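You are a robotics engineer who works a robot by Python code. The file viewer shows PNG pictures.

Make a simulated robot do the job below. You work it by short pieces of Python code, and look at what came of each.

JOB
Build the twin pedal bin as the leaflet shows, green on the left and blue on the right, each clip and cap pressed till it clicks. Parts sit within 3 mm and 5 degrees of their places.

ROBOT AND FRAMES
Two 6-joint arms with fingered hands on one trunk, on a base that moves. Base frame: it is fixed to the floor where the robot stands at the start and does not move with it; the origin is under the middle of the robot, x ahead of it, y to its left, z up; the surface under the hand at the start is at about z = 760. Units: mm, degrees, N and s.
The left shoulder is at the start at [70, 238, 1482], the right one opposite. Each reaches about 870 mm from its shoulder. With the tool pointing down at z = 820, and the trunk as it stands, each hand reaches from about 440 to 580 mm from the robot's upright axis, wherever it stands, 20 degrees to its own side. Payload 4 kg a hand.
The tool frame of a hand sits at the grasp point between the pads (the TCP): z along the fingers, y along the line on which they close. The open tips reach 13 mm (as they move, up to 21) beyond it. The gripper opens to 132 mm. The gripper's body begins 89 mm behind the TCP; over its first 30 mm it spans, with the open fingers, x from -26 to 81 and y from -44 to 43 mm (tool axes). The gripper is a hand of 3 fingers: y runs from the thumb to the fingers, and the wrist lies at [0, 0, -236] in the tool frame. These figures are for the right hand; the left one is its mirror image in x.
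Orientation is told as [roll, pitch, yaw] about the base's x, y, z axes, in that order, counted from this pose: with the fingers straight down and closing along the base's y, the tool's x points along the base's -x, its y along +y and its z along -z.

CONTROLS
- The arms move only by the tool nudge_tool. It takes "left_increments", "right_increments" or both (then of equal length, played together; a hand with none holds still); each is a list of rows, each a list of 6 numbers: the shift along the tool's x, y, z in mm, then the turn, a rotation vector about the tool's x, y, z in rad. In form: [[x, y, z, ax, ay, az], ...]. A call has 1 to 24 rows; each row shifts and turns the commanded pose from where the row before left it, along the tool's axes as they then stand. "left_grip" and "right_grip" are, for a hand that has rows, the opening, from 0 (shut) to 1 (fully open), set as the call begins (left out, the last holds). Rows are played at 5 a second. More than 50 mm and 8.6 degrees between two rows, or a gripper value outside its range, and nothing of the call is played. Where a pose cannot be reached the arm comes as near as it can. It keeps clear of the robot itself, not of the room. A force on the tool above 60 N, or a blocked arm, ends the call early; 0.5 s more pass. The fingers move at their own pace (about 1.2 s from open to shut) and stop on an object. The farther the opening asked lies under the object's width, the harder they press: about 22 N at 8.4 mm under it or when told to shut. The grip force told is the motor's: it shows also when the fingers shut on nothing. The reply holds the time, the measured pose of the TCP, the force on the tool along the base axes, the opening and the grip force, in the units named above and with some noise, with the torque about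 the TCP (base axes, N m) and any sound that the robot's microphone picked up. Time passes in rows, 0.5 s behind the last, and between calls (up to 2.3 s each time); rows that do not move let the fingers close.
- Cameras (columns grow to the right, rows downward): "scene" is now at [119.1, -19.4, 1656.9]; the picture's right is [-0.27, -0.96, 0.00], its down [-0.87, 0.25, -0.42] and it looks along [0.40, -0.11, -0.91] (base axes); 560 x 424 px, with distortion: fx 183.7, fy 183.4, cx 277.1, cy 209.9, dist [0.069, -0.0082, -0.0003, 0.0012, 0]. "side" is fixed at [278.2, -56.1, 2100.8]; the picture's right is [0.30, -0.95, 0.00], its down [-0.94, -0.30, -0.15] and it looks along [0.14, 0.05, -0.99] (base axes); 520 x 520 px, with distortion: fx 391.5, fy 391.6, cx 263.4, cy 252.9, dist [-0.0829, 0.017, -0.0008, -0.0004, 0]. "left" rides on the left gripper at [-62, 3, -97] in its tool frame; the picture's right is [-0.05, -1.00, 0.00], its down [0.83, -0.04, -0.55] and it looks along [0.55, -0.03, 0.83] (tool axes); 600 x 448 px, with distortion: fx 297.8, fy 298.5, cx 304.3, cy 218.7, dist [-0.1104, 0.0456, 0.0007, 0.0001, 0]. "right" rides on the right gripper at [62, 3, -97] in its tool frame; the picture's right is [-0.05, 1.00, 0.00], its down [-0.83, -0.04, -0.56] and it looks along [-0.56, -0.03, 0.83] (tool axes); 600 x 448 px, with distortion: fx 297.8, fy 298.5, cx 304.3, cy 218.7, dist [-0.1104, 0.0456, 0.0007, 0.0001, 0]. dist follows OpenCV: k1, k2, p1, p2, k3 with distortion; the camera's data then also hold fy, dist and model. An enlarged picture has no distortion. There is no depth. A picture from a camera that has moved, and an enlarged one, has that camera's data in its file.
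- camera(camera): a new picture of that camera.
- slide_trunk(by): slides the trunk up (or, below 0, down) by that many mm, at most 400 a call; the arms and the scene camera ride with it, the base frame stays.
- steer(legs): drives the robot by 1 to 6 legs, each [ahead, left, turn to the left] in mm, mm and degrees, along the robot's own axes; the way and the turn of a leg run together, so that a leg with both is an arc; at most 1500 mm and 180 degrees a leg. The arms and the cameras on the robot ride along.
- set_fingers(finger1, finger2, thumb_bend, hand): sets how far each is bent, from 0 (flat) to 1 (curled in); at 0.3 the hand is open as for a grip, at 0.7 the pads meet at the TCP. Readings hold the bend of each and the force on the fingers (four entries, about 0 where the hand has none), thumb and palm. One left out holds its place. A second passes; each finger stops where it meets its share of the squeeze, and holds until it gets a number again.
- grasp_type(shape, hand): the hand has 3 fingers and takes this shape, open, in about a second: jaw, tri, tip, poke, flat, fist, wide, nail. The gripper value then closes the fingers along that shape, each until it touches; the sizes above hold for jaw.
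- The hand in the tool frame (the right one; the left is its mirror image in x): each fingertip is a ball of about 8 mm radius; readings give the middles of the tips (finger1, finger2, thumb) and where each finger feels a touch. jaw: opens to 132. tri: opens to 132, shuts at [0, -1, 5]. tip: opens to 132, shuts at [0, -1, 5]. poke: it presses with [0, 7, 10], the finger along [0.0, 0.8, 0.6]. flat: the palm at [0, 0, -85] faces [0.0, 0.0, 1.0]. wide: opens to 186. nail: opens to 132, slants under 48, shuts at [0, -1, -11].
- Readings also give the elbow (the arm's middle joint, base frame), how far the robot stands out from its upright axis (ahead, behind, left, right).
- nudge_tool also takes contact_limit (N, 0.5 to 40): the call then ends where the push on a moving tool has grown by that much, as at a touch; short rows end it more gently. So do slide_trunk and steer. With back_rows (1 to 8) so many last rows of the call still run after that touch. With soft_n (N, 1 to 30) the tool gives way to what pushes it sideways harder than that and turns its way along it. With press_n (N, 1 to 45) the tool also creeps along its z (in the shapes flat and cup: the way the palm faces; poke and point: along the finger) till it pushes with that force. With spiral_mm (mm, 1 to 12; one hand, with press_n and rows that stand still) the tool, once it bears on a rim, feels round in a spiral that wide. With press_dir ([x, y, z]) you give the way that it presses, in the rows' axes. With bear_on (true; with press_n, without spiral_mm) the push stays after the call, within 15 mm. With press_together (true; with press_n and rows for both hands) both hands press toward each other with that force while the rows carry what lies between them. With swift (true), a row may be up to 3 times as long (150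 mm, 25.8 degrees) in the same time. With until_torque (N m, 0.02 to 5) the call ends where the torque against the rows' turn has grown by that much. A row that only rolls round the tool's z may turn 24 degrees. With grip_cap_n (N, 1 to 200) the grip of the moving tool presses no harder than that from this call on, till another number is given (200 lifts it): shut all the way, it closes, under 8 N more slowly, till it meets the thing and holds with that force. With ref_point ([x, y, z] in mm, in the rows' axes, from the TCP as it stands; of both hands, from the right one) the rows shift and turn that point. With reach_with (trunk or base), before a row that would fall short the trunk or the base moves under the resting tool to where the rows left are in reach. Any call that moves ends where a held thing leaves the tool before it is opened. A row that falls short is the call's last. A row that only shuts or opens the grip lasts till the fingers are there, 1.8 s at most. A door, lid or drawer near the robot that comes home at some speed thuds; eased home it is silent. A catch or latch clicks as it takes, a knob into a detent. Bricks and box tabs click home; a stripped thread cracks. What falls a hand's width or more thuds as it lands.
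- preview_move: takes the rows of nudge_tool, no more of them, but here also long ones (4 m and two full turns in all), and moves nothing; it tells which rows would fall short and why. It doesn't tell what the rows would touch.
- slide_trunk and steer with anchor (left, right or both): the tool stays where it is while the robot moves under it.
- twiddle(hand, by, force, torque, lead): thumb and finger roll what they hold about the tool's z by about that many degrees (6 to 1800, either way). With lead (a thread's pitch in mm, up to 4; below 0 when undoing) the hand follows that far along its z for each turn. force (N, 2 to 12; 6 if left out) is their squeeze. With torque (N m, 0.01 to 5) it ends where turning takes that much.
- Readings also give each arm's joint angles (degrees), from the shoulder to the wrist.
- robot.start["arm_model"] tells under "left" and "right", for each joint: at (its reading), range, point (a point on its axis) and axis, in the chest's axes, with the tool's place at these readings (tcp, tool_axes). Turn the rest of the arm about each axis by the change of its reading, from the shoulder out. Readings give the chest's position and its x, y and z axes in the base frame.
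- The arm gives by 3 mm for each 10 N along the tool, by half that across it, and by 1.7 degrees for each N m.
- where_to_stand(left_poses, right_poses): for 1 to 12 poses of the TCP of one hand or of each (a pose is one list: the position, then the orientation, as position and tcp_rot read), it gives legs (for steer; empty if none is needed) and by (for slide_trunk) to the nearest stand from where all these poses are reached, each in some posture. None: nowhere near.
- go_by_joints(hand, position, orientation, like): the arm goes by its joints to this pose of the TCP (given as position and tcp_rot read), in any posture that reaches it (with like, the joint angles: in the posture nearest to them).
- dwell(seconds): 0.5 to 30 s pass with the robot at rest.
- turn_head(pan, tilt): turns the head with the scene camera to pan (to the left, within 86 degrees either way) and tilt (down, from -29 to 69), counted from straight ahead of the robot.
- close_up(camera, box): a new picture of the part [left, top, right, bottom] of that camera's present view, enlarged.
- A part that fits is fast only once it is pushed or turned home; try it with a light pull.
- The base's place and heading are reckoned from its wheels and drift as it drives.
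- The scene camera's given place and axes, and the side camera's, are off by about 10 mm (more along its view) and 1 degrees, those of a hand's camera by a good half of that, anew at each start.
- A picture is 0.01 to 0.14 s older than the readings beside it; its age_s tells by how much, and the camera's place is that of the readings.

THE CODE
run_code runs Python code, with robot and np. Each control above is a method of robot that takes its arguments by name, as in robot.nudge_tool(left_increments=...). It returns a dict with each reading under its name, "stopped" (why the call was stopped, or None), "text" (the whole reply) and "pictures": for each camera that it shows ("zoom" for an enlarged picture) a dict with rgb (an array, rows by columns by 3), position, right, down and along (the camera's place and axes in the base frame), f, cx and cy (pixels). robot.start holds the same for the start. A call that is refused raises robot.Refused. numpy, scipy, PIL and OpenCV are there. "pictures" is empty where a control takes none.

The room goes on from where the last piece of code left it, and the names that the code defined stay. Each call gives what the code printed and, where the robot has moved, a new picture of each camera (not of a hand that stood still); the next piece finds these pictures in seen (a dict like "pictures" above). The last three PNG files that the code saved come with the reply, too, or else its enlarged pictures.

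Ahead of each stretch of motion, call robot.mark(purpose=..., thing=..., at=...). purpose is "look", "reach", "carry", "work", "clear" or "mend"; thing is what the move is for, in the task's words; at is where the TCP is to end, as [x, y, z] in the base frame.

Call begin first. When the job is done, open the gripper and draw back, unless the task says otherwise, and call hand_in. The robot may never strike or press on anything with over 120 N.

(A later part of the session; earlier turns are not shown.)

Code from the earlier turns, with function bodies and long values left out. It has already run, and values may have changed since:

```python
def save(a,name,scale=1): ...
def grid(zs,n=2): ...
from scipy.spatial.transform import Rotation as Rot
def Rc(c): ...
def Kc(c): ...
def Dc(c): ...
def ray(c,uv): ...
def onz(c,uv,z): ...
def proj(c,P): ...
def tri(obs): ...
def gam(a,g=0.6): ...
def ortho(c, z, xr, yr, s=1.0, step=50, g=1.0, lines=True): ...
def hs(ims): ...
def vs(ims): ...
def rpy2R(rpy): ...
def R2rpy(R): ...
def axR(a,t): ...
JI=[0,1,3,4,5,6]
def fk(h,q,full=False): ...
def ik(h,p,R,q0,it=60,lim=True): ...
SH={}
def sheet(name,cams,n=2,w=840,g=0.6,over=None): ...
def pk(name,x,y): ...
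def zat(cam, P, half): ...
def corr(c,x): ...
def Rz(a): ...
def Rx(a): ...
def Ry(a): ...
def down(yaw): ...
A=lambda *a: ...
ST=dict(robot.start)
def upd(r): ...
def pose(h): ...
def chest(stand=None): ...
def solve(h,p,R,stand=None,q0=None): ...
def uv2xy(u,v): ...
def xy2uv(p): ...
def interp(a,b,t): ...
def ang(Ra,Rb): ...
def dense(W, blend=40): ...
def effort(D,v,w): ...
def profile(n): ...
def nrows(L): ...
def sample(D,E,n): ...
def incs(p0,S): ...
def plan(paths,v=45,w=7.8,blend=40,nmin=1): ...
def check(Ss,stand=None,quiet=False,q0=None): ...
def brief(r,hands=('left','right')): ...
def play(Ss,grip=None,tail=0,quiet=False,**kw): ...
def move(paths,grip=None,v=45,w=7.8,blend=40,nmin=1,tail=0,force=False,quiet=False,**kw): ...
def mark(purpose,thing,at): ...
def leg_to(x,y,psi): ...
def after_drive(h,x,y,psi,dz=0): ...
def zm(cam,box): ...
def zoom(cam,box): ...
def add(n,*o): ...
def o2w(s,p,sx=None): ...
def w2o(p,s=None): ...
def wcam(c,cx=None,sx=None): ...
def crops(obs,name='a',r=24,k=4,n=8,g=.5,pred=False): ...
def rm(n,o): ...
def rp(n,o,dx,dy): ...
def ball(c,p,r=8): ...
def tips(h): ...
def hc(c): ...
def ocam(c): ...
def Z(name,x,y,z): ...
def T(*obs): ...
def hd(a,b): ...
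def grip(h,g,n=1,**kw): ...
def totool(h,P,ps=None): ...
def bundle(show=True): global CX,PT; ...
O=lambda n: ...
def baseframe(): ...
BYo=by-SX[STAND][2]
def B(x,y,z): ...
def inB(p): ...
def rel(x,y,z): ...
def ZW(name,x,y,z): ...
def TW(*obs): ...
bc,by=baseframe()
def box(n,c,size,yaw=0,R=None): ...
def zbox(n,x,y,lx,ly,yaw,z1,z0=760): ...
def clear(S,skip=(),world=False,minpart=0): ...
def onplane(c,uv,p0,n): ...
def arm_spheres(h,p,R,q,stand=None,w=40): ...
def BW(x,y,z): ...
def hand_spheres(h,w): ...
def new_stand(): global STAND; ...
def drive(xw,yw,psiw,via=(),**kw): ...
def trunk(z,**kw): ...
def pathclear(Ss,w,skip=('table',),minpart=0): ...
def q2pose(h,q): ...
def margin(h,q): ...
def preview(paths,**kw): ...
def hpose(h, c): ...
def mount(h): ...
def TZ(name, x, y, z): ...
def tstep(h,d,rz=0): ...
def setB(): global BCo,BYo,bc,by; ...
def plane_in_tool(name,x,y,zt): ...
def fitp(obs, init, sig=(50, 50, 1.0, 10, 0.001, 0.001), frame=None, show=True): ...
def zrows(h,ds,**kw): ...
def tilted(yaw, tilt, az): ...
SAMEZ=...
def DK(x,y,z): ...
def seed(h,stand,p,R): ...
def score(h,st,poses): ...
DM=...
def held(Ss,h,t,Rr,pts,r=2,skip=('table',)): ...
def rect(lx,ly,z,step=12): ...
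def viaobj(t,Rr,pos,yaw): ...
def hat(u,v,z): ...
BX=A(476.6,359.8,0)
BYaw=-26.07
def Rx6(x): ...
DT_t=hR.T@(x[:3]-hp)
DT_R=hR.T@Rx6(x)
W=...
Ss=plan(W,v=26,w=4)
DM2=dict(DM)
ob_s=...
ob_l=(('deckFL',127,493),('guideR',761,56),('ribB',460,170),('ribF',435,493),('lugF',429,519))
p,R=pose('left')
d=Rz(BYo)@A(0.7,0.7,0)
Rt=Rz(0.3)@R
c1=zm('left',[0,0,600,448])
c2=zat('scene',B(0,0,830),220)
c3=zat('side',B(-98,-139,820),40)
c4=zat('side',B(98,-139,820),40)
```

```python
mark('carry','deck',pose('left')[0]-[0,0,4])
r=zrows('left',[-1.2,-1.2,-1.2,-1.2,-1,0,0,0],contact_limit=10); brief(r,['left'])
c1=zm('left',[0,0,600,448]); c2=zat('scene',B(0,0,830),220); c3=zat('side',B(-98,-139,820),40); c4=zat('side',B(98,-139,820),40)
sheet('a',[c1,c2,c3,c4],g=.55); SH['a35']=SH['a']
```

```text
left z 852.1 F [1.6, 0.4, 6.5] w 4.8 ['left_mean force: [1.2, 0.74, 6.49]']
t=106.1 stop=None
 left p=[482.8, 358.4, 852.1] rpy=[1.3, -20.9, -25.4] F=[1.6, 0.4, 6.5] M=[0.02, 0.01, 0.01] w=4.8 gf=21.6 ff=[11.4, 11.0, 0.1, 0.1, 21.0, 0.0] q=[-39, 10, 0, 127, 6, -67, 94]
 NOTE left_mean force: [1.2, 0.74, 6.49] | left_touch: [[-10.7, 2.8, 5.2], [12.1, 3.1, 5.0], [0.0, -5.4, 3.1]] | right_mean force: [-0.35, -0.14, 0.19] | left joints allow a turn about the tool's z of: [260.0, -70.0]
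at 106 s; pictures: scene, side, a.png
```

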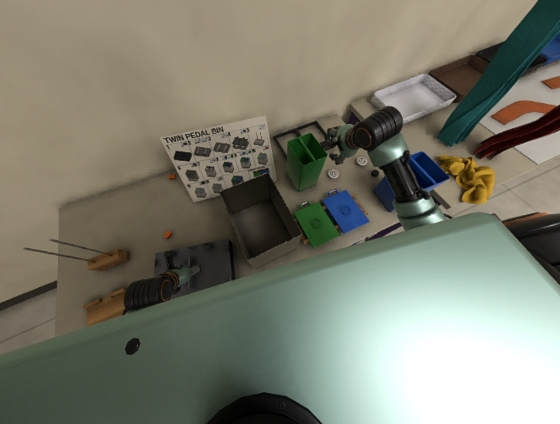

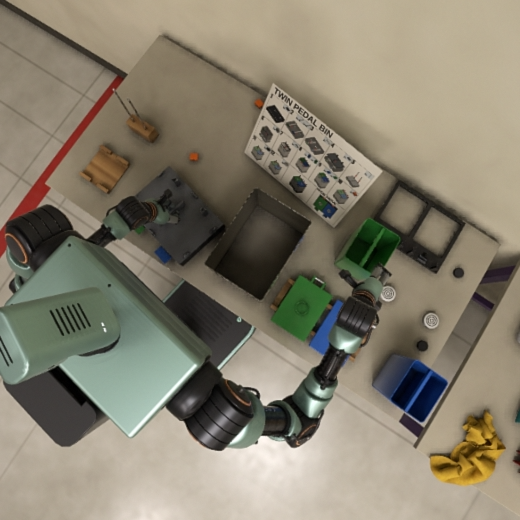

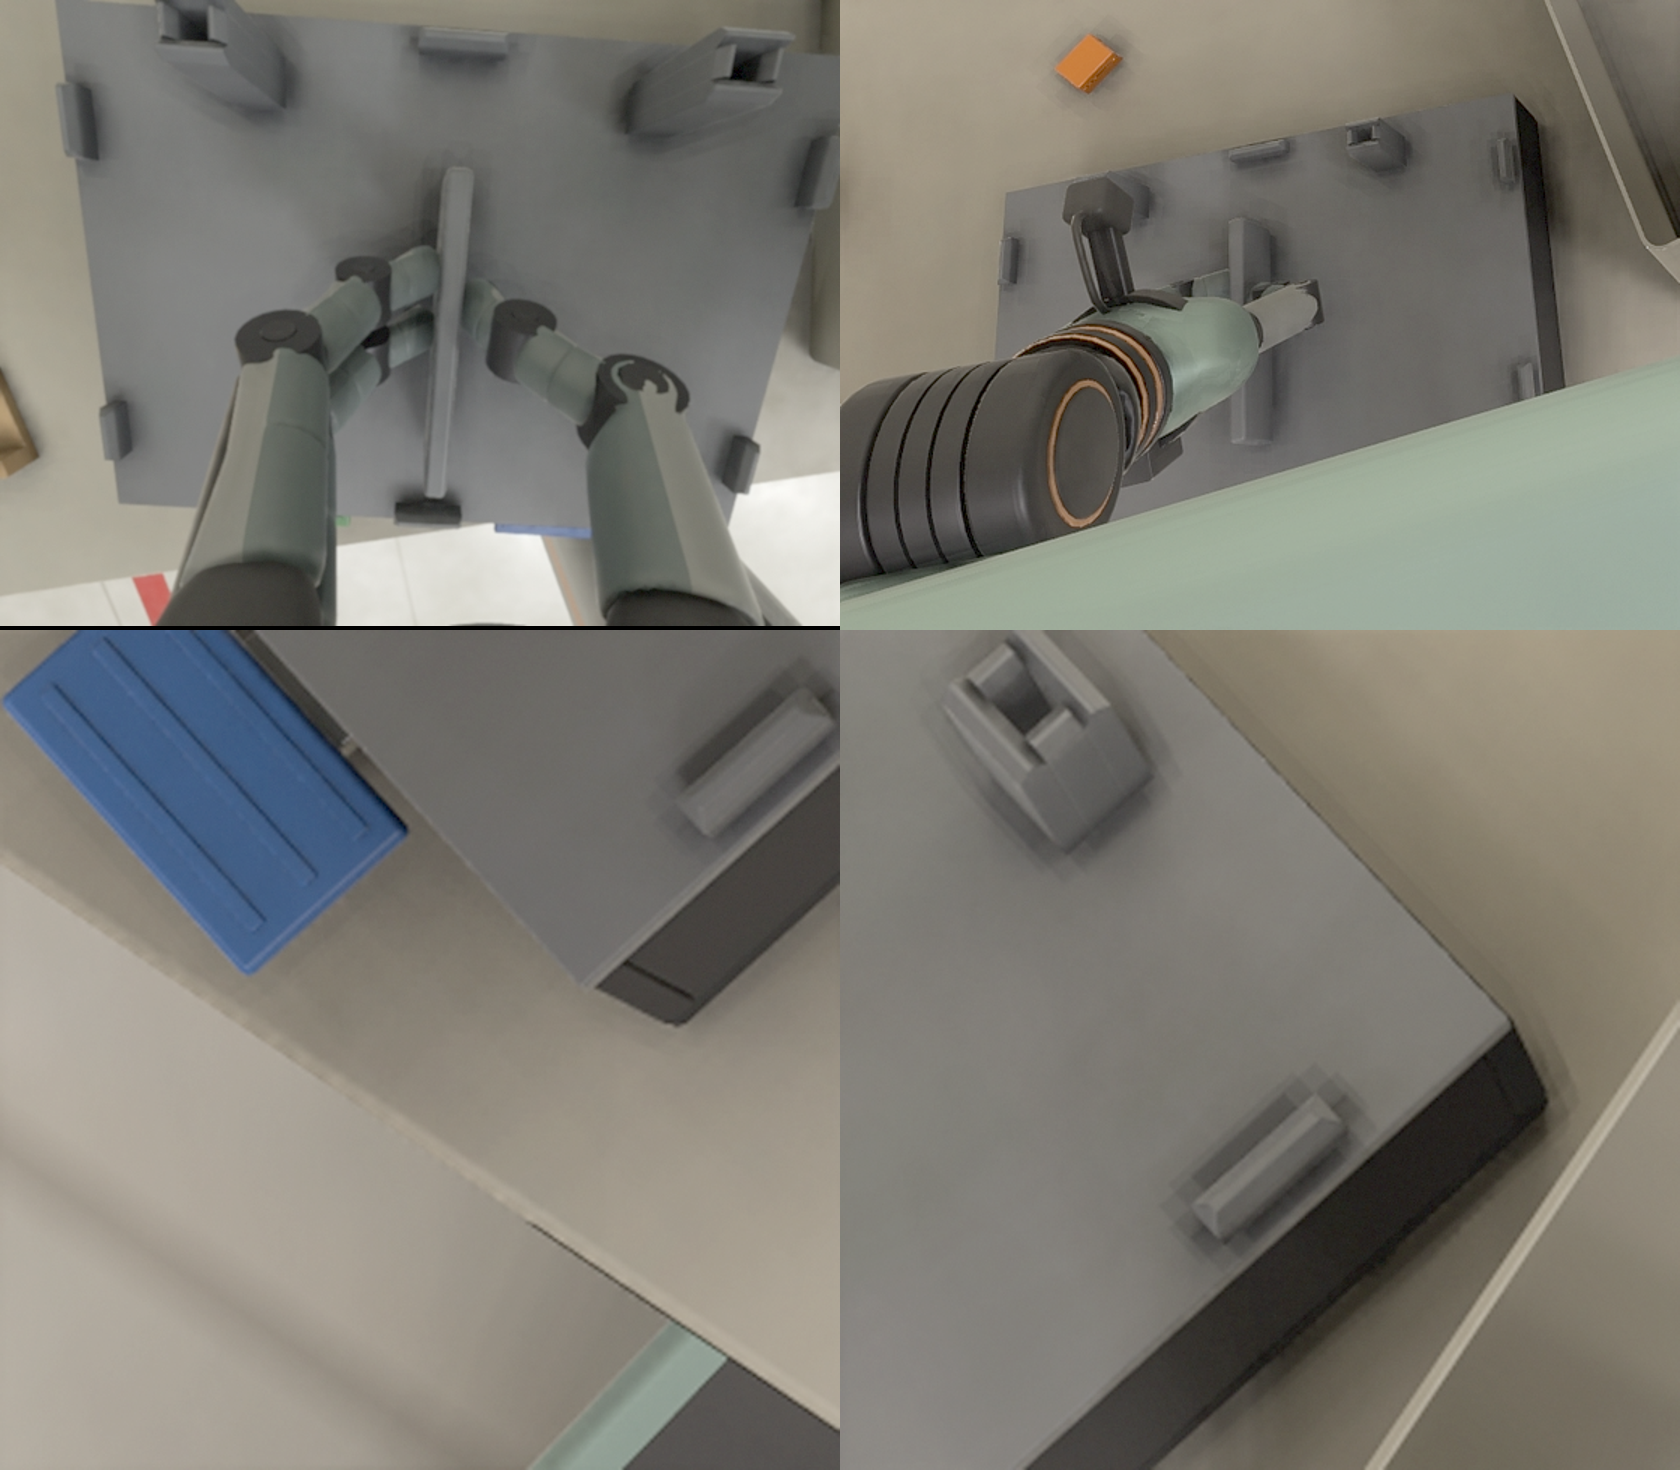

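```python
zbox('bin',bc[0],bc[1],198,279,by,825); zbox('rib',*BW(-7,0,0)[:2],108,9,by,862); zbox('gL',*BW(77.7,69.7,0)[:2],20,20,by,872); zbox('gR',*BW(77.7,-69.7,0)[:2],20,20,by,872)
lev=lambda az: tilted(az,90,az)
x0,y0,h0=ST['robot x, y, heading']
rR,rL=O('rodR'),O('rodL'); print(rR,rL)
for z in (1377,1420,1460):
    st=(x0,y0,h0,z); print('trunk',z)
    for az in (-20,-5,10,25):
        print('  pick az',az,np.round(score('left',st,[(A(rR[0],rR[1],zz)-Rz(az)@A(b,0,0),lev(az)) for zz,b in ((915,70),(910,0),(1030,0))]+[(A(rL[0],rL[1],zz),lev(az)) for zz in (910,1030)])))
    for az in (-15,-30,-45,-60,-75):
        print('  put az',az,np.round(score('left',st,[(B(77.7,s*69.7,zz),lev(az)) for s in (-1,1) for zz in (1030,934)]+[(B(77.7,s*69.7,934)-Rz(az)@A(50,0,0),lev(az)) for s in (-1,1)])),np.round(seed('left',st,B(77.7,-69.7,1030),lev(az)) if seed('left',st,B(77.7,-69.7,1030),lev(az)) is not None else 0))
```

```text
[ 728.81  568.81 1028.18] [ 741.51  623.12 1028.13]
trunk 1377
  pick az -20 [15. 37.  9. 31.  8.]
  pick az -5 [29. 32. 17. 27. 10.]
  pick az 10 [32. 37. 25. 43. 19.]
  pick az 25 [25. 30. 37. 36. 17.]
  put az -15 [-99.  -5.  14.  22.  -6.  16.] 0
  put az -30 [ 5.  7. 11. 23.  8. 16.] [-53.  -5.   0. 124. -34.  22. 119.]
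  put az -45 [14. 13. 10. 26. 18. 19.] [-51.  15.   0. 123. 150. -23. -53.]
  put az -60 [13. 22. 13. 32. 11. 26.] [-47.  30.   0. 119. 151. -30. -44.]
  put az -75 [18. 30. 15. 13. 20. 33.] [-40.  39.   0. 113. 146. -42. -32.]
trunk 1420
  pick az -20 [36. 27. 23. -0. 21.]
  pick az -5 [25. 19. 29. 13. 24.]
  pick az 10 [31. 33. 31. 38. 30.]
  pick az 25 [22. 27. 14. 33. 21.]
  put az -15 [-10.  -2.  18.  20.  -3.  19.] [-50. -20.   0. 113. -18.  28.  93.]
  put az -30 [ 6.  8. 15. 29.  9. 22.] [-49.  -4.   0. 115. -25.  26. 110.]
  put az -45 [14. 12. 18. 32. 21. 26.] [-47.  12.   0. 113. 150. -29. -55.]
  put az -60 [19. 22. 23. 39. 14. 35.] [-43.  24.   0. 110. 145. -37. -42.]
  put az -75 [25. 30. 27. 20. 24. 16.] [-36.  31.   0. 104. 139. -50. -31.]
trunk 1460
  pick az -20 [ 14. -99.  18. -99.  11.]
  pick az -5 [ 15.  21.  35. -99.  32.]
  pick az 10 [28. 30. 39. 18. 38.]
  pick az 25 [21. 25. 21. 23. 28.]
  put az -15 [-6. -0. 22. 19. -1. 18.] [-46. -16.   0. 104.  -8.  32.  86.]
  put az -30 [ 7.  8. 21. 27.  9. 28.] [-45.  -3.   0. 105. -20.  31. 105.]
  put az -45 [14. 11. 24. 33. 19. 34.] [-43.   9.   0. 104. 150. -35. -58.]
  put az -60 [21. 22. 29. 11. 16. 36.] [-39.  20.   0. 101. 143. -43. -44.]
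  put az -75 [29. 27. 11. 24. 27. 13.] [-32.  26.   0.  95. 135. -56. -34.]
at 106 s; pictures: none, as the robot has not moved
```

```python
def jplan(h,qs,v=42,w=7.5,stand=None,start=None):
    # smooth path through joint waypoints, as tool poses
    from scipy.interpolate import CubicSpline,PchipInterpolator
    q0=np.array(ST[h+'_joint angles'] if start is None else start,float); Q=np.array([q0]+list(qs))
    s=np.r_[0,np.cumsum(np.abs(np.diff(Q,axis=0)).max(1))]
    f=PchipInterpolator(s,Q) if len(Q)>2 else (lambda t:Q[0]+(Q[1]-Q[0])*t/s[-1])
    cp,cR=chest(stand); D=[]
    for t in np.linspace(0,s[-1],120):
        p,R=fk(h,f(t)); D.append((cp+cR@p,cR@R))
    if start is None:
        p0,R0_=pose(h); dp=p0-D[0][0]; dR=Rot.from_matrix(R0_@D[0][1].T).as_rotvec()
        D=[(p+dp*(1-k),Rot.from_rotvec(dR*(1-k)).as_matrix()@R) for (p,R),k in zip(D,np.linspace(0,1,len(D)))]
    E=effort(D,v,w); return {h:sample(D,E,nrows(E[-1]))}
def track(Ss,stand=None,q0=None):
    for h,S in Ss.items():
        q=np.array(ST[h+'_joint angles'] if q0 is None else q0); Q=[]
        for p,R in S: q,e=solve(h,p,R,stand,q); Q.append(q if e<1 else q*np.nan)
        print(h,'joints\n',np.round(np.array(Q)[:,JI].T))
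    return q
st=(x0,y0,h0,1440)
POS=[0,20,0,70,0,30,90]
for az in (0,10,20):
    print(az,[np.round(solve('left',p,lev(az),st,POS)[0]).tolist() for p in (A(*rR[:2],915)-Rz(az)@A(70,0,0),A(*rR[:2],910),A(*rR[:2],1030),A(*rL[:2],910),A(*rL[:2],1030))])
for az,s in ((-40,-1),(-50,-1),(-20,1),(-30,1)):
    print(az,s,[np.round(solve('left',p,lev(az),st,POS)[0]).tolist() for p in (B(77.7,s*69.7,1030),B(77.7,s*69.7,934),B(77.7,s*69.7,934)-Rz(az)@A(50,0,0))])
```

```text
0 [[-26.0, 25.0, 0.0, 65.0, 43.0, 48.0, 84.0], [-13.0, 25.0, 0.0, 53.0, 37.0, 45.0, 89.0], [-33.0, 40.0, 0.0, 90.0, 77.0, 39.0, 59.0], [-8.0, 29.0, 0.0, 41.0, 31.0, 49.0, 100.0], [-33.0, 46.0, 0.0, 83.0, 74.0, 40.0, 71.0]]
10 [[-24.0, 19.0, 0.0, 69.0, 56.0, 48.0, 68.0], [-13.0, 22.0, 0.0, 57.0, 52.0, 45.0, 73.0], [-29.0, 35.0, 0.0, 93.0, 89.0, 42.0, 43.0], [-10.0, 26.0, 0.0, 48.0, 48.0, 46.0, 83.0], [-30.0, 42.0, 0.0, 87.0, 89.0, 43.0, 52.0]]
20 [[-21.0, 14.0, 0.0, 70.0, 66.0, 52.0, 55.0], [-10.0, 18.0, 0.0, 58.0, 65.0, 48.0, 60.0], [-25.0, 28.0, 0.0, 93.0, 96.0, 48.0, 30.0], [-8.0, 23.0, 0.0, 51.0, 63.0, 48.0, 68.0], [-26.0, 36.0, 0.0, 89.0, 99.0, 48.0, 38.0]]
-40 -1 [[-46.0, 6.0, 0.0, 110.0, -28.0, 30.0, 119.0], [-35.0, 4.0, 0.0, 85.0, -23.0, 44.0, 110.0], [-41.0, 6.0, 0.0, 85.0, -19.0, 48.0, 107.0]]
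-50 -1 [[-44.0, 15.0, 0.0, 108.0, -32.0, 34.0, 128.0], [-33.0, 9.0, 0.0, 83.0, -31.0, 48.0, 121.0], [-39.0, 13.0, 0.0, 83.0, -25.0, 52.0, 117.0]]
-20 1 [[-47.0, 19.0, 0.0, 108.0, 32.0, 31.0, 75.0], [-35.0, 12.0, 0.0, 83.0, 14.0, 42.0, 90.0], [-41.0, 12.0, 0.0, 84.0, 14.0, 47.0, 90.0]]
-30 1 [[-47.0, 28.0, 0.0, 105.0, 23.0, 33.0, 89.0], [-34.0, 18.0, 0.0, 80.0, 3.0, 45.0, 102.0], [-40.0, 19.0, 0.0, 81.0, 6.0, 50.0, 101.0]]
at 106 s; pictures: none, as the robot has not moved
```

```python
mark('clear','deck',pose('left')[0]+[0,0,63])
grip('left',0.25)
r=trunk(1440); brief(r,['left'])
AZ=5
pre=A(*rR[:2],915)-Rz(AZ)@A(55,0,0)
qg,e=solve('left',pre,lev(AZ),None,POS); print(qg,e)
Ss=jplan('left',[qg]); track(Ss); pathclear(Ss,33); print(np.round([p for p,R in Ss['left']]).T)
print(robot.preview_move(left_increments=incs(pose('left'),Ss['left']))['text'])
c2=zat('scene',B(0,0,830),220); c3=zat('side',B(0,0,830),200)
sheet('a',[c2,c3],g=.55); SH['a36']=SH['a']
```

```text
t=108.8 stop=None
 left p=[483.0, 358.6, 851.3] rpy=[1.4, -20.8, -25.4] F=[0.2, 0.6, 0.1] M=[-0.01, 0.02, 0.0] w=33.0 gf=0.0 ff=[0.0, 0.1, 0.0, 0.0, 0.1, 0.0] q=[-39, 11, 0, 127, 6, -67, 94]
 NOTE left_mean force: [0.13, 0.24, -0.41] | right_mean force: [0.08, -0.15, 0.0] | left joints allow a turn about the tool's z of: [260.0, -70.0]
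  tips [[-12.1, 24.1, 5.2], [12.3, 24.3, 4.7], [0.1, -24.9, 4.1]] bend [0.6, 0.6, 0.6]
chest [111.3, 221.8, 1440.3] None
t=110.2 stop=None
 left p=[483.7, 358.0, 914.8] rpy=[1.3, -20.7, -24.9] F=[0.1, 0.3, -0.3] M=[0.0, 0.0, 0.0] w=33.0 gf=0.0 ff=[0.1, 0.1, 0.0, 0.1, 0.0, 0.0] q=[-39, 10, 0, 127, 5, -67, 94]
[-21.8   22.25   0.    64.98  49.2   46.04  75.99] 0.0031892105545355165
left joints
 [[-37. -36. -34. -32. -31. -29. -28. -27. -25. -24. -23. -22. -22.]
 [ 10.  11.  13.  14.  15.  16.  18.  19.  20.  21.  21.  22.  22.]
 [124. 119. 112. 106. 100.  94.  88.  83.  78.  73.  69.  66.  65.]
 [  7.  11.  16.  20.  24.  28.  33.  37.  40.  43.  46.  48.  49.]
 [-64. -53. -41. -30. -18.  -7.   3.  13.  22.  31.  39.  44.  46.]
 [ 93.  91.  90.  88.  86.  85.  82.  81.  80.  78.  77.  76.  76.]]
left clearance [('gL', (-12, 1, 4)), ('rib', (18, 0, 1)), ('bin', (21, 0, 4)), ('gR', (28, 1, 2))]
[[494. 516. 541. 567. 592. 615. 635. 651. 664. 671. 675. 675. 674.]
 [351. 339. 333. 335. 345. 365. 391. 422. 456. 493. 530. 554. 564.]
 [907. 893. 880. 873. 869. 869. 872. 877. 884. 893. 904. 912. 915.]]
every row is in reach
left fingertips at the last pose, as now bent (base frame): [[678.0, 588.0, 926.0], [678.0, 588.0, 902.0], [681.0, 539.0, 914.0]]
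at 110 s; pictures: scene, right, left, side, a.png
```

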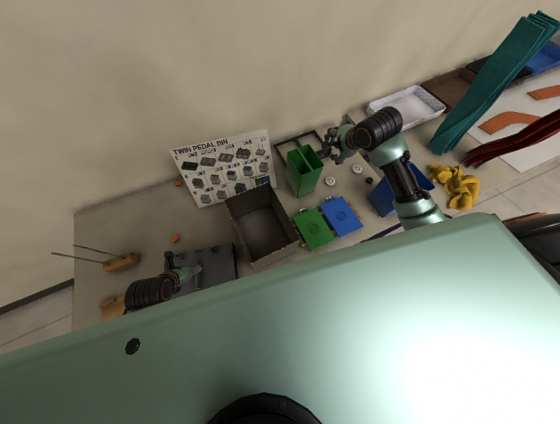

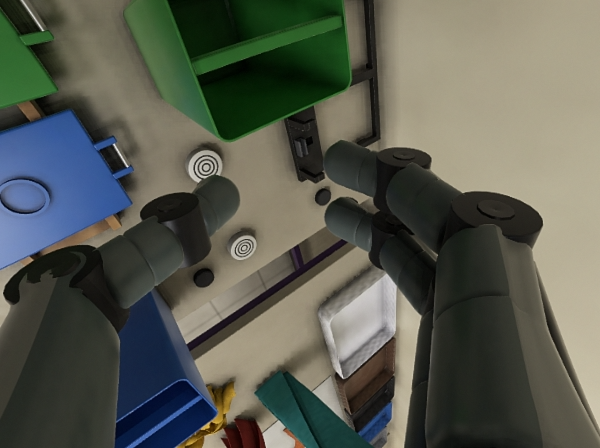

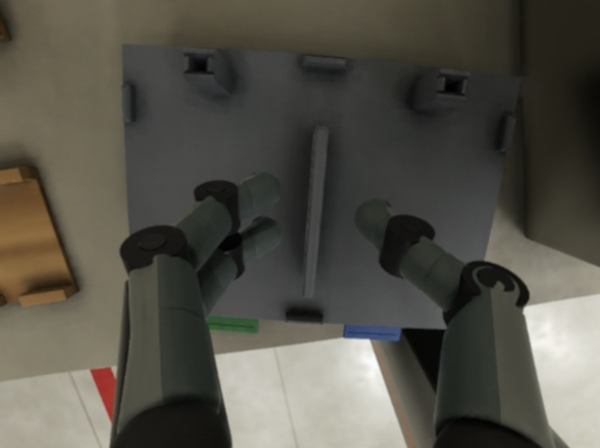

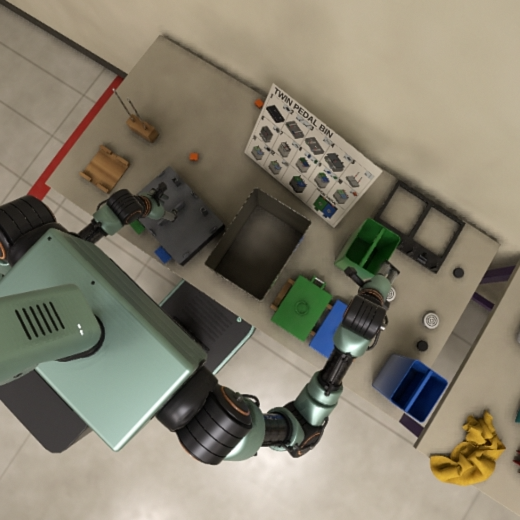

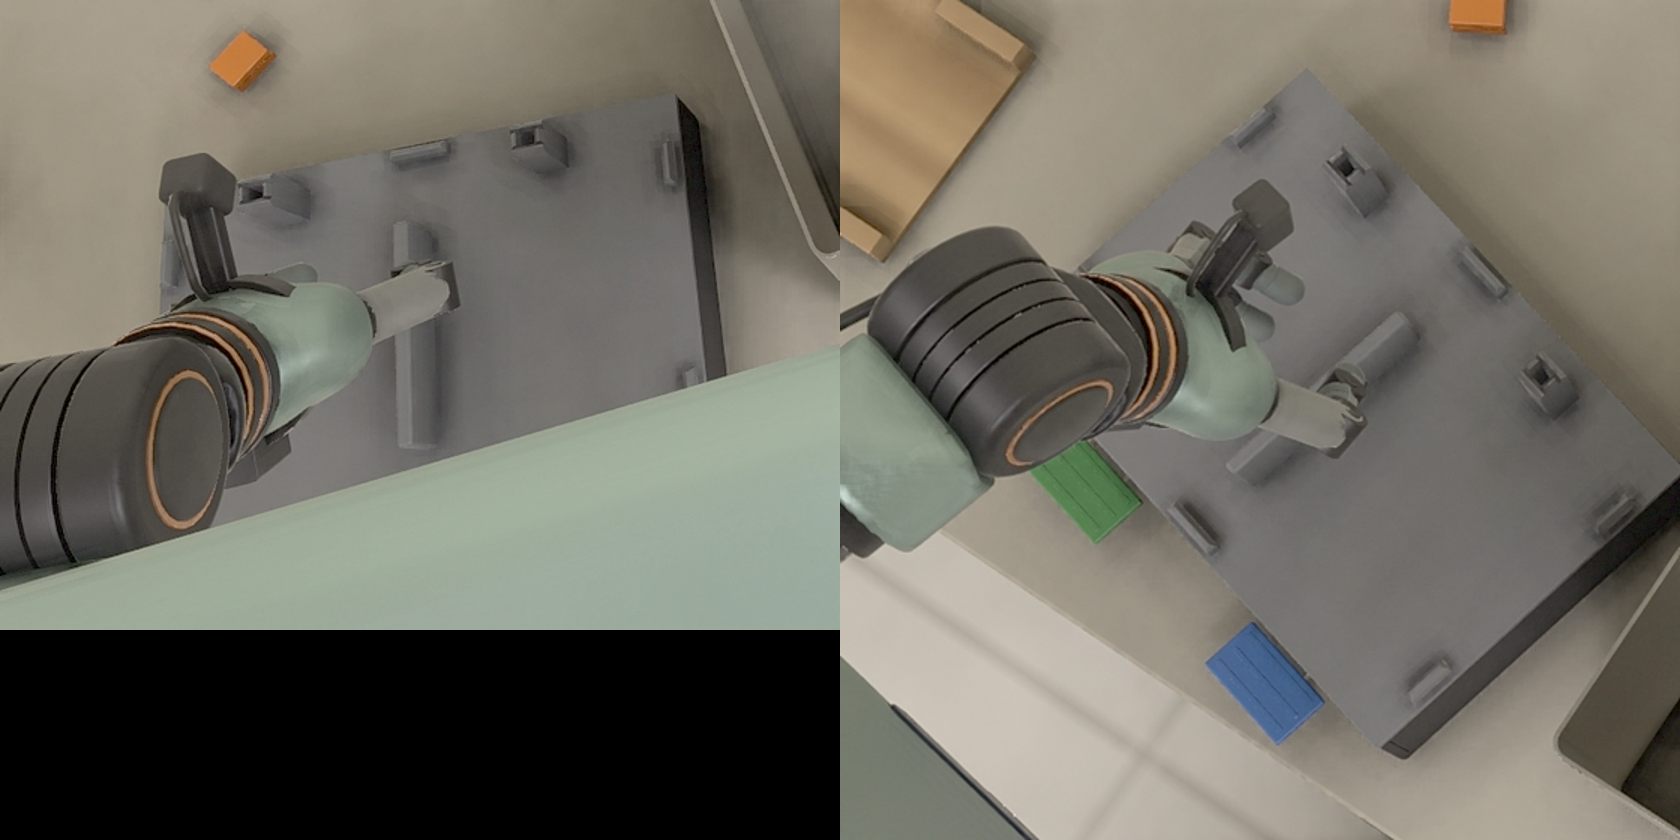

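```python
c1=zm('left',[100,20,540,350]); sheet('b',[c1],w=1400,g=.55); SH['b36']=SH['b']
qm=A(-34,19,0,116,26,-8,85)
Ss=jplan('left',[qm,qg]); track(Ss); pathclear(Ss,33); print(np.round([p for p,R in Ss['left']]).T)
print(robot.preview_move(left_increments=incs(pose('left'),Ss['left']))['text'])
```

```text
left joints
 [[-38. -38. -37. -37. -36. -35. -34. -34. -32. -30. -29. -27. -26. -25. -23. -22. -22.]
 [ 10.  11.  13.  14.  16.  17.  18.  19.  20.  20.  21.  21.  22.  22.  22.  22.  22.]
 [127. 126. 126. 125. 123. 121. 119. 116. 111. 104.  97.  90.  84.  77.  71.  67.  65.]
 [  6.   8.  11.  14.  16.  20.  23.  26.  28.  34.  37.  40.  42.  45.  47.  49.  49.]
 [-65. -59. -51. -43. -35. -26. -17.  -8.   1.  12.  19.  25.  31.  36.  41.  45.  46.]
 [ 93.  92.  91.  90.  89.  87.  86.  84.  85.  82.  80.  79.  78.  78.  77.  76.  76.]]
left clearance [('rodR', (28, 0, 14)), ('rib', (43, 0, 0)), ('bin', (54, 3, 16)), ('rodL', (55, 0, 16))]
[[ 493.  513.  534.  555.  575.  595.  613.  631.  649.  667.  678.  685.  688.  687.  682.  677.  674.]
 [ 352.  339.  325.  313.  303.  298.  296.  301.  317.  350.  384.  419.  455.  492.  529.  554.  564.]
 [ 919.  930.  944.  958.  974.  991. 1009. 1026. 1033. 1021. 1002.  982.  963.  945.  928.  919.  915.]]
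every row is in reach
left fingertips at the last pose, as now bent (base frame): [[678.0, 588.0, 926.0], [678.0, 588.0, 902.0], [681.0, 539.0, 914.0]]
at 110 s; pictures: scene, side, b.png
```

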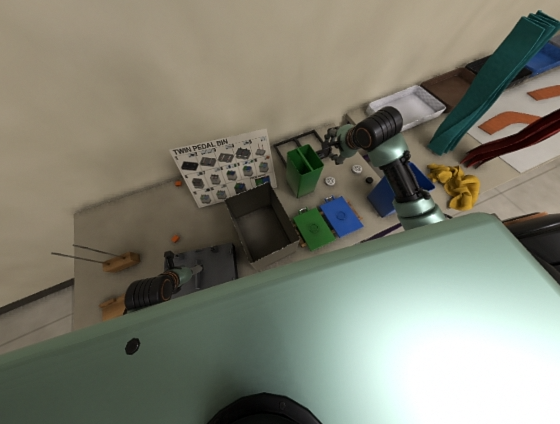

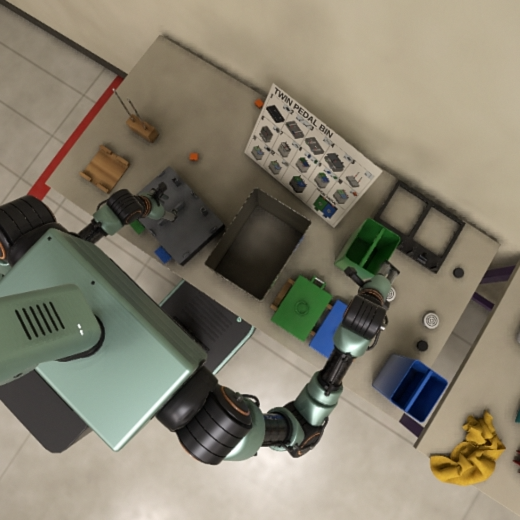

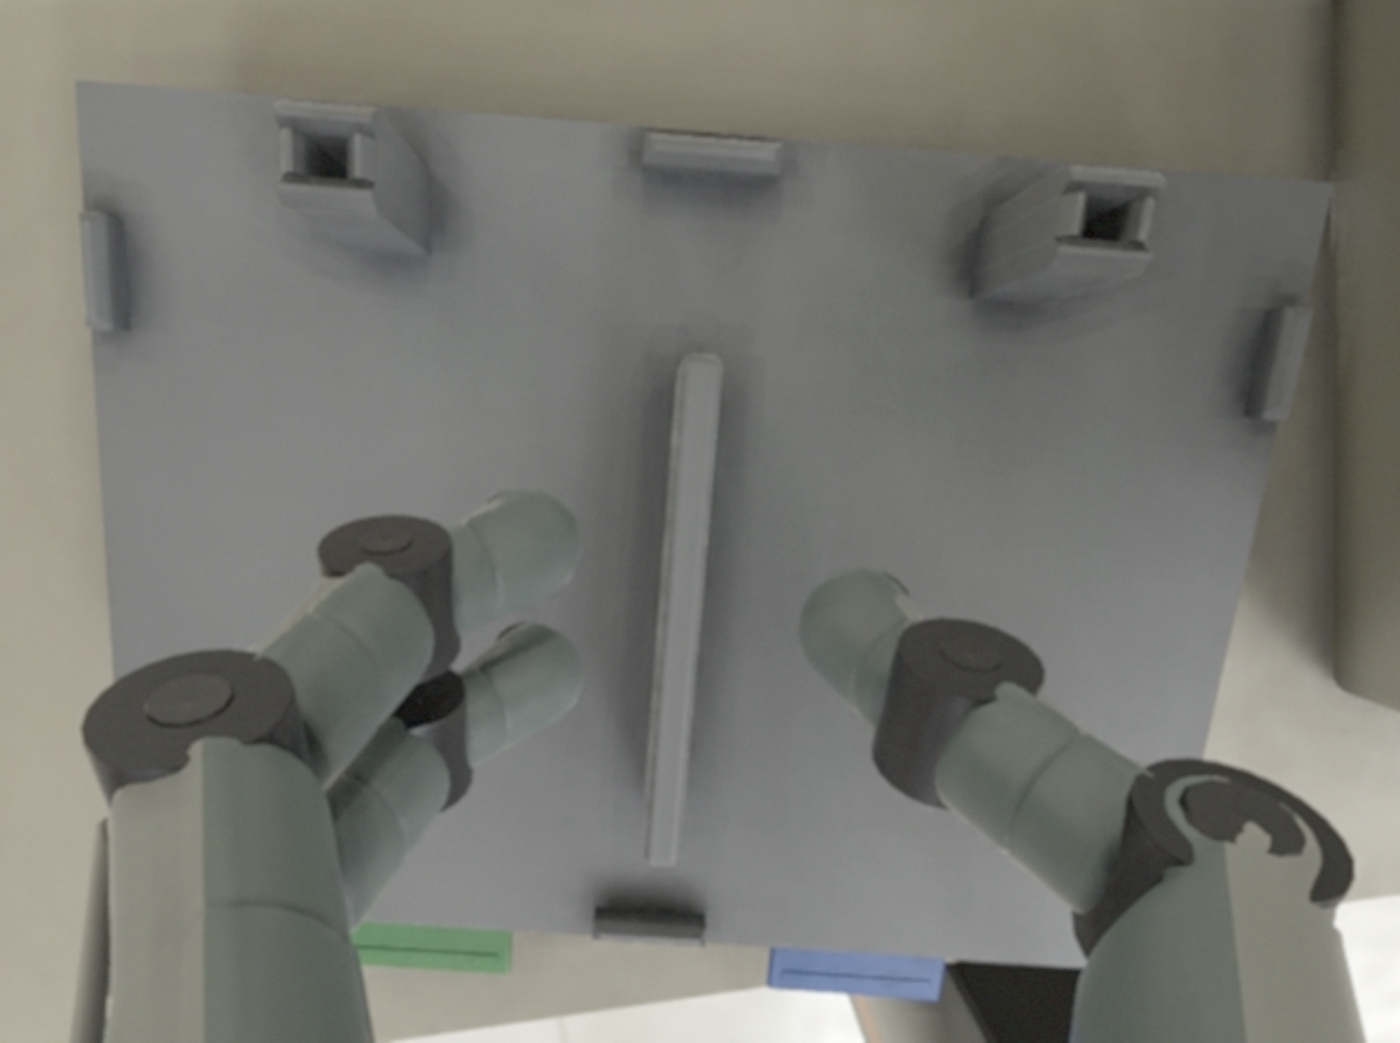

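```python
add('d2BL',('b36',77,81),('a36',1308,68)); add('d2BR',('b36',1331,183),('a36',676,95)); add('gL',('b36',326,146),('a36',252,194),('a36',1346,165)); add('gR',('b36',1110,212),('a36',526,139),('a36',1541,372))
SAMEZ+=[('d2BL','d2BR'),('gL','gR')]
bundle(); setB()
for n in ('d2BL','d2BR','gL','gR'): print(n,O(n),inB(O(n)))
qm=A(-33,19,0,109,26,-8,85)
Ss=jplan('left',[qm,qg]); pathclear(Ss,33); print(np.round([p for p,R in Ss['left']]).T)
mark('reach','rod',pre)
r=play(Ss,grip={'left':0.24})
c1=zm('left',[0,0,600,448]); c2=zat('scene',A(*rR[:2],910),200); c3=zat('side',A(*rR[:2],910),150); c4=zm('left',[220,100,420,400])
sheet('a',[c1,c2,c3,c4],g=.7); SH['a37']=SH['a']
```

```text
side [-3.71 -4.12  1.98 -0.54 -0.42 -0.8 ] +- [1.73 1.97 1.4  0.09 0.07 0.06]
scene [ 5.63 -6.51 -5.26  0.08 -0.59  0.15] +- [1.01 1.44 1.3  0.08 0.06 0.06]
left [ -6.39  -1.66 -14.95  -0.     0.3    0.4 ] +- [0.44 0.81 1.23 0.09 0.06 0.06]
right [7.45 5.32 7.38 0.3  0.31 0.25] +- [0.55 0.99 1.3  0.11 0.1  0.08]
stand 4 [-0.6  -5.85 -2.32] rms 0.74 pose noise max [0.43 0.35 0.59 0.06 0.07 0.09]
 outlier ('leafb', ('a18', 516, 129)) [3.11 0.55]
 outlier ('deckBL', ('a27', 152, 326)) [-0.26  3.74]
 outlier ('lugB', ('a30', 447, 57)) [0.4  3.22]
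 outlier ('bring', ('a2', 1239, 953)) [1.3 3.5]
d2BL [628.93 441.1  826.21] [100.03 139.38 826.21]
d2BR [505.52 189.77 826.2 ] [  99.4  -140.62  826.2 ]
gL [578.71 387.19 872.9 ] [ 78.55  68.9  872.9 ]
gR [517.14 262.4  872.84] [ 77.98 -70.25 872.84]
left clearance [('rodR', (29, 0, 12)), ('rib', (43, 0, 0)), ('gL', (51, 2, 9)), ('bin', (54, 3, 14))]
[[493. 515. 537. 560. 582. 604. 625. 645. 663. 675. 682. 683. 681. 676. 674.]
 [352. 339. 326. 317. 312. 313. 322. 339. 371. 409. 448. 488. 527. 553. 564.]
 [919. 927. 937. 946. 954. 961. 969. 974. 968. 957. 945. 934. 923. 917. 915.]]
t=113.6 stop=None
 left p=[674.5, 563.2, 914.8] rpy=[-10.7, -89.9, 15.1] F=[0.2, 0.2, -0.5] M=[-0.01, -0.04, 0.0] w=32.9 gf=0.0 ff=[0.0, 0.1, 0.1, 0.0, 0.0, 0.0] q=[-23, 23, 0, 65, 49, 46, 77]
 NOTE left joints allow a turn about the tool's z of: [250.0, -90.0]
at 114 s; pictures: scene, left, side, a.png
```

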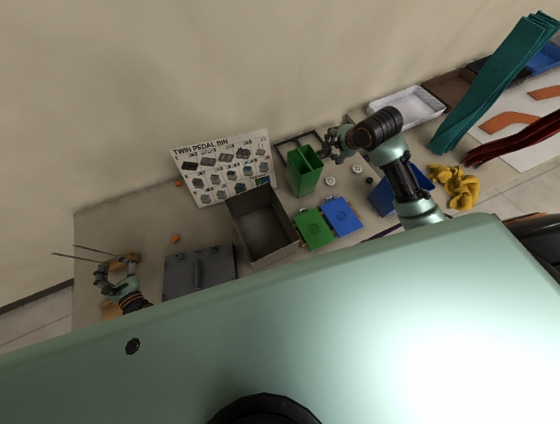

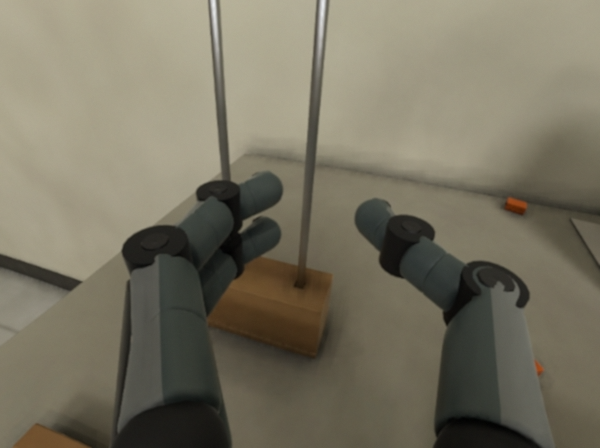

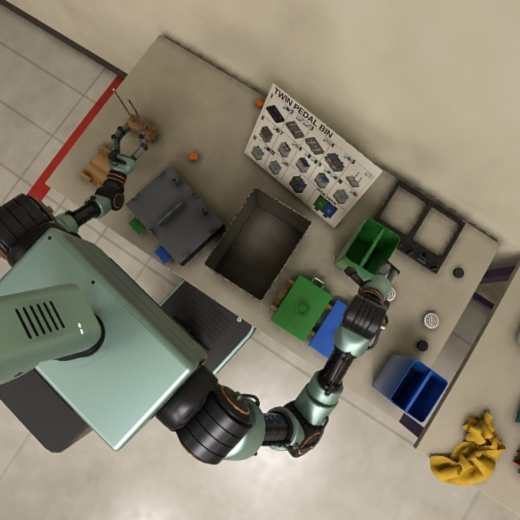

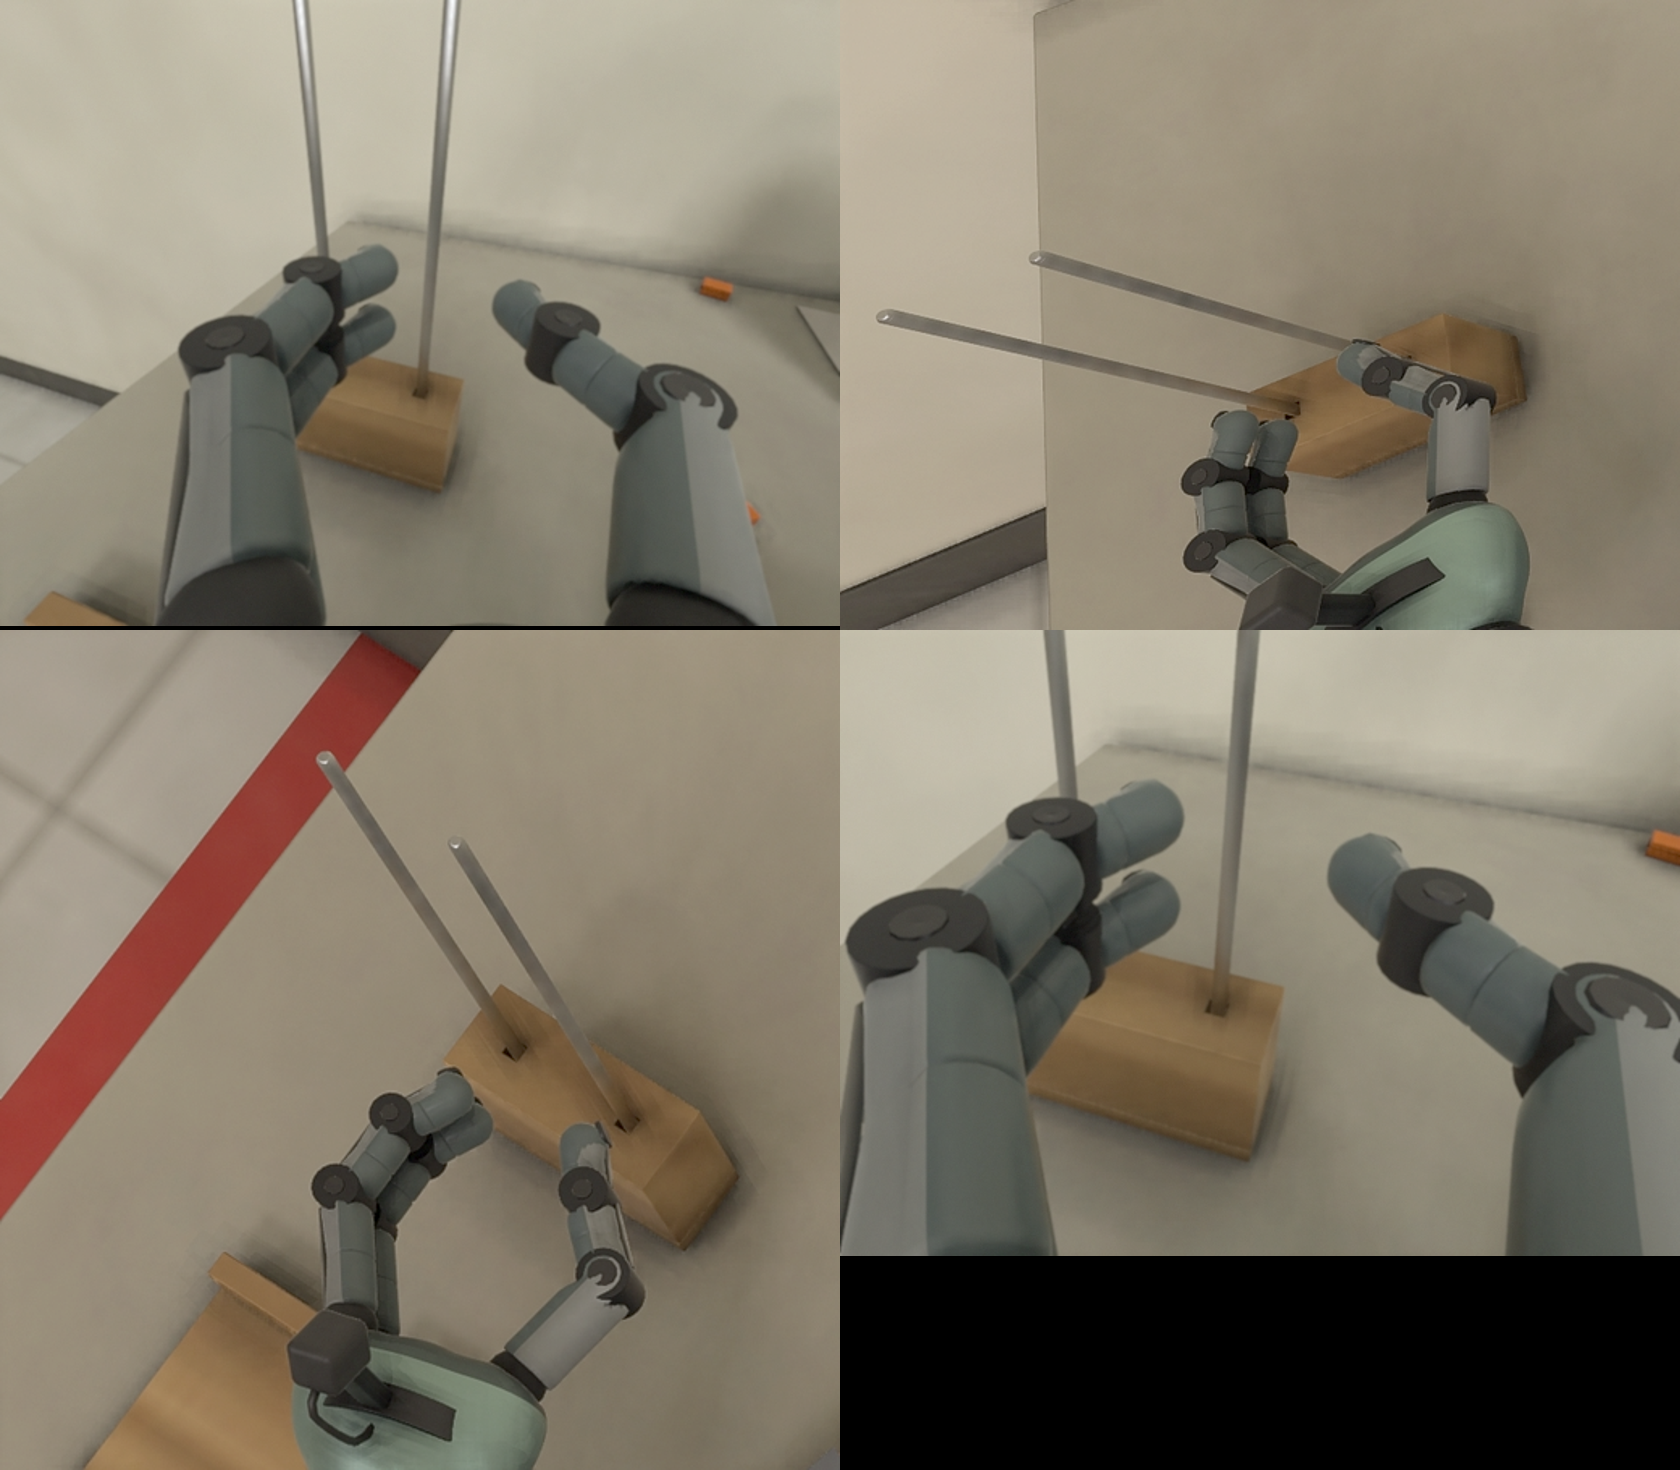

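```python
def line3(obs,z0,z1):
    # obs: list of ((sheet,x,y),(sheet,x,y)) on the line in one picture each
    N=[];Dd=[]
    for a,b in obs:
        c,u1=pk(*a); c2,u2=pk(*b); c=ocam(c); n=np.cross(ray(c,u1),ray(ocam(c2),u2)); n/=np.linalg.norm(n); N.append(n); Dd.append(n@c['position'])
    N=np.array(N);Dd=np.array(Dd); out=[]
    for z in (z0,z1):
        xy=np.linalg.lstsq(N[:,:2],Dd-N[:,2]*z,rcond=None)[0]; out.append(np.r_[xy,z]); print('  line at',out[-1],'res',N@out[-1]-Dd)
    return out
S_='a37'
add('blkFR',(S_,1276,1057),(S_,646,1186)); add('blkBR',(S_,1283,988),(S_,699,1110),(S_,1444,314)); add('blkFRb',(S_,1250,1161),(S_,684,1249),(S_,1527,399)); add('rodL',(S_,884,317),(S_,325,760)); add('rodR',(S_,1036,258),(S_,456,844)); add('tabL',(S_,350,221),(S_,1036,12))
bundle(); setB()
print(O('rodR'),O('rodL'),O('blkFR'))
RR_=line3([((S_,452,0),(S_,423,390)),((S_,1036,258),(S_,1335,343)),((S_,456,844),(S_,627,1122))],822,1028)
RL_=line3([((S_,301,0),(S_,322,252)),((S_,884,317),(S_,1290,409)),((S_,325,760),(S_,514,1048))],822,1028)
ov=[(ball(ocam(pk(S_,900,100)[0]),t),(255,0,0)) for t in tips('left')]
c2=zat('scene',pose('left')[0],60); c3=zat('side',pose('left')[0],60)
sheet('b',[ocam(c2),ocam(c3)],over=[(np.array([t]),(255,0,0)) for t in tips('left')],g=.7)
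```

```text
side [-4.47 -4.43  3.52 -0.56 -0.39 -0.79] +- [1.67 1.93 0.91 0.08 0.07 0.06]
scene [ 5.47 -5.86 -3.55  0.07 -0.59  0.15] +- [0.96 1.29 0.8  0.08 0.06 0.05]
left [ -6.44  -2.48 -13.21   0.05   0.29   0.4 ] +- [0.43 0.52 0.55 0.08 0.06 0.06]
right [7.47 4.34 8.9  0.3  0.29 0.25] +- [0.55 0.75 0.85 0.11 0.1  0.08]
stand 4 [-0.79 -5.63 -2.34] rms 0.75 pose noise max [0.52 0.37 0.68 0.08 0.07 0.08]
 outlier ('leafb', ('a18', 516, 129)) [3.1  0.54]
 outlier ('deckBL', ('a27', 152, 326)) [-0.36  3.82]
 outlier ('blkFR', ('b0', 1439, 428)) [-0.86 -3.36]
 outlier ('lugB', ('a30', 447, 57)) [0.38 3.31]
 outlier ('bring', ('a2', 1239, 953)) [1.27 3.72]
[ 728.77  568.55 1026.98] [ 741.36  622.97 1026.93] [701.86 552.26 825.38]
  line at [727.07 571.9  822.  ] res [-0.24  0.73 -0.55]
  line at [ 730.84  570.41 1028.  ] res [-0.18  0.56 -0.42]
  line at [741.52 628.87 822.  ] res [-0.4   0.99 -0.64]
  line at [ 742.87  624.62 1028.  ] res [-0.16  0.39 -0.25]
at 114 s; pictures: b.png
```

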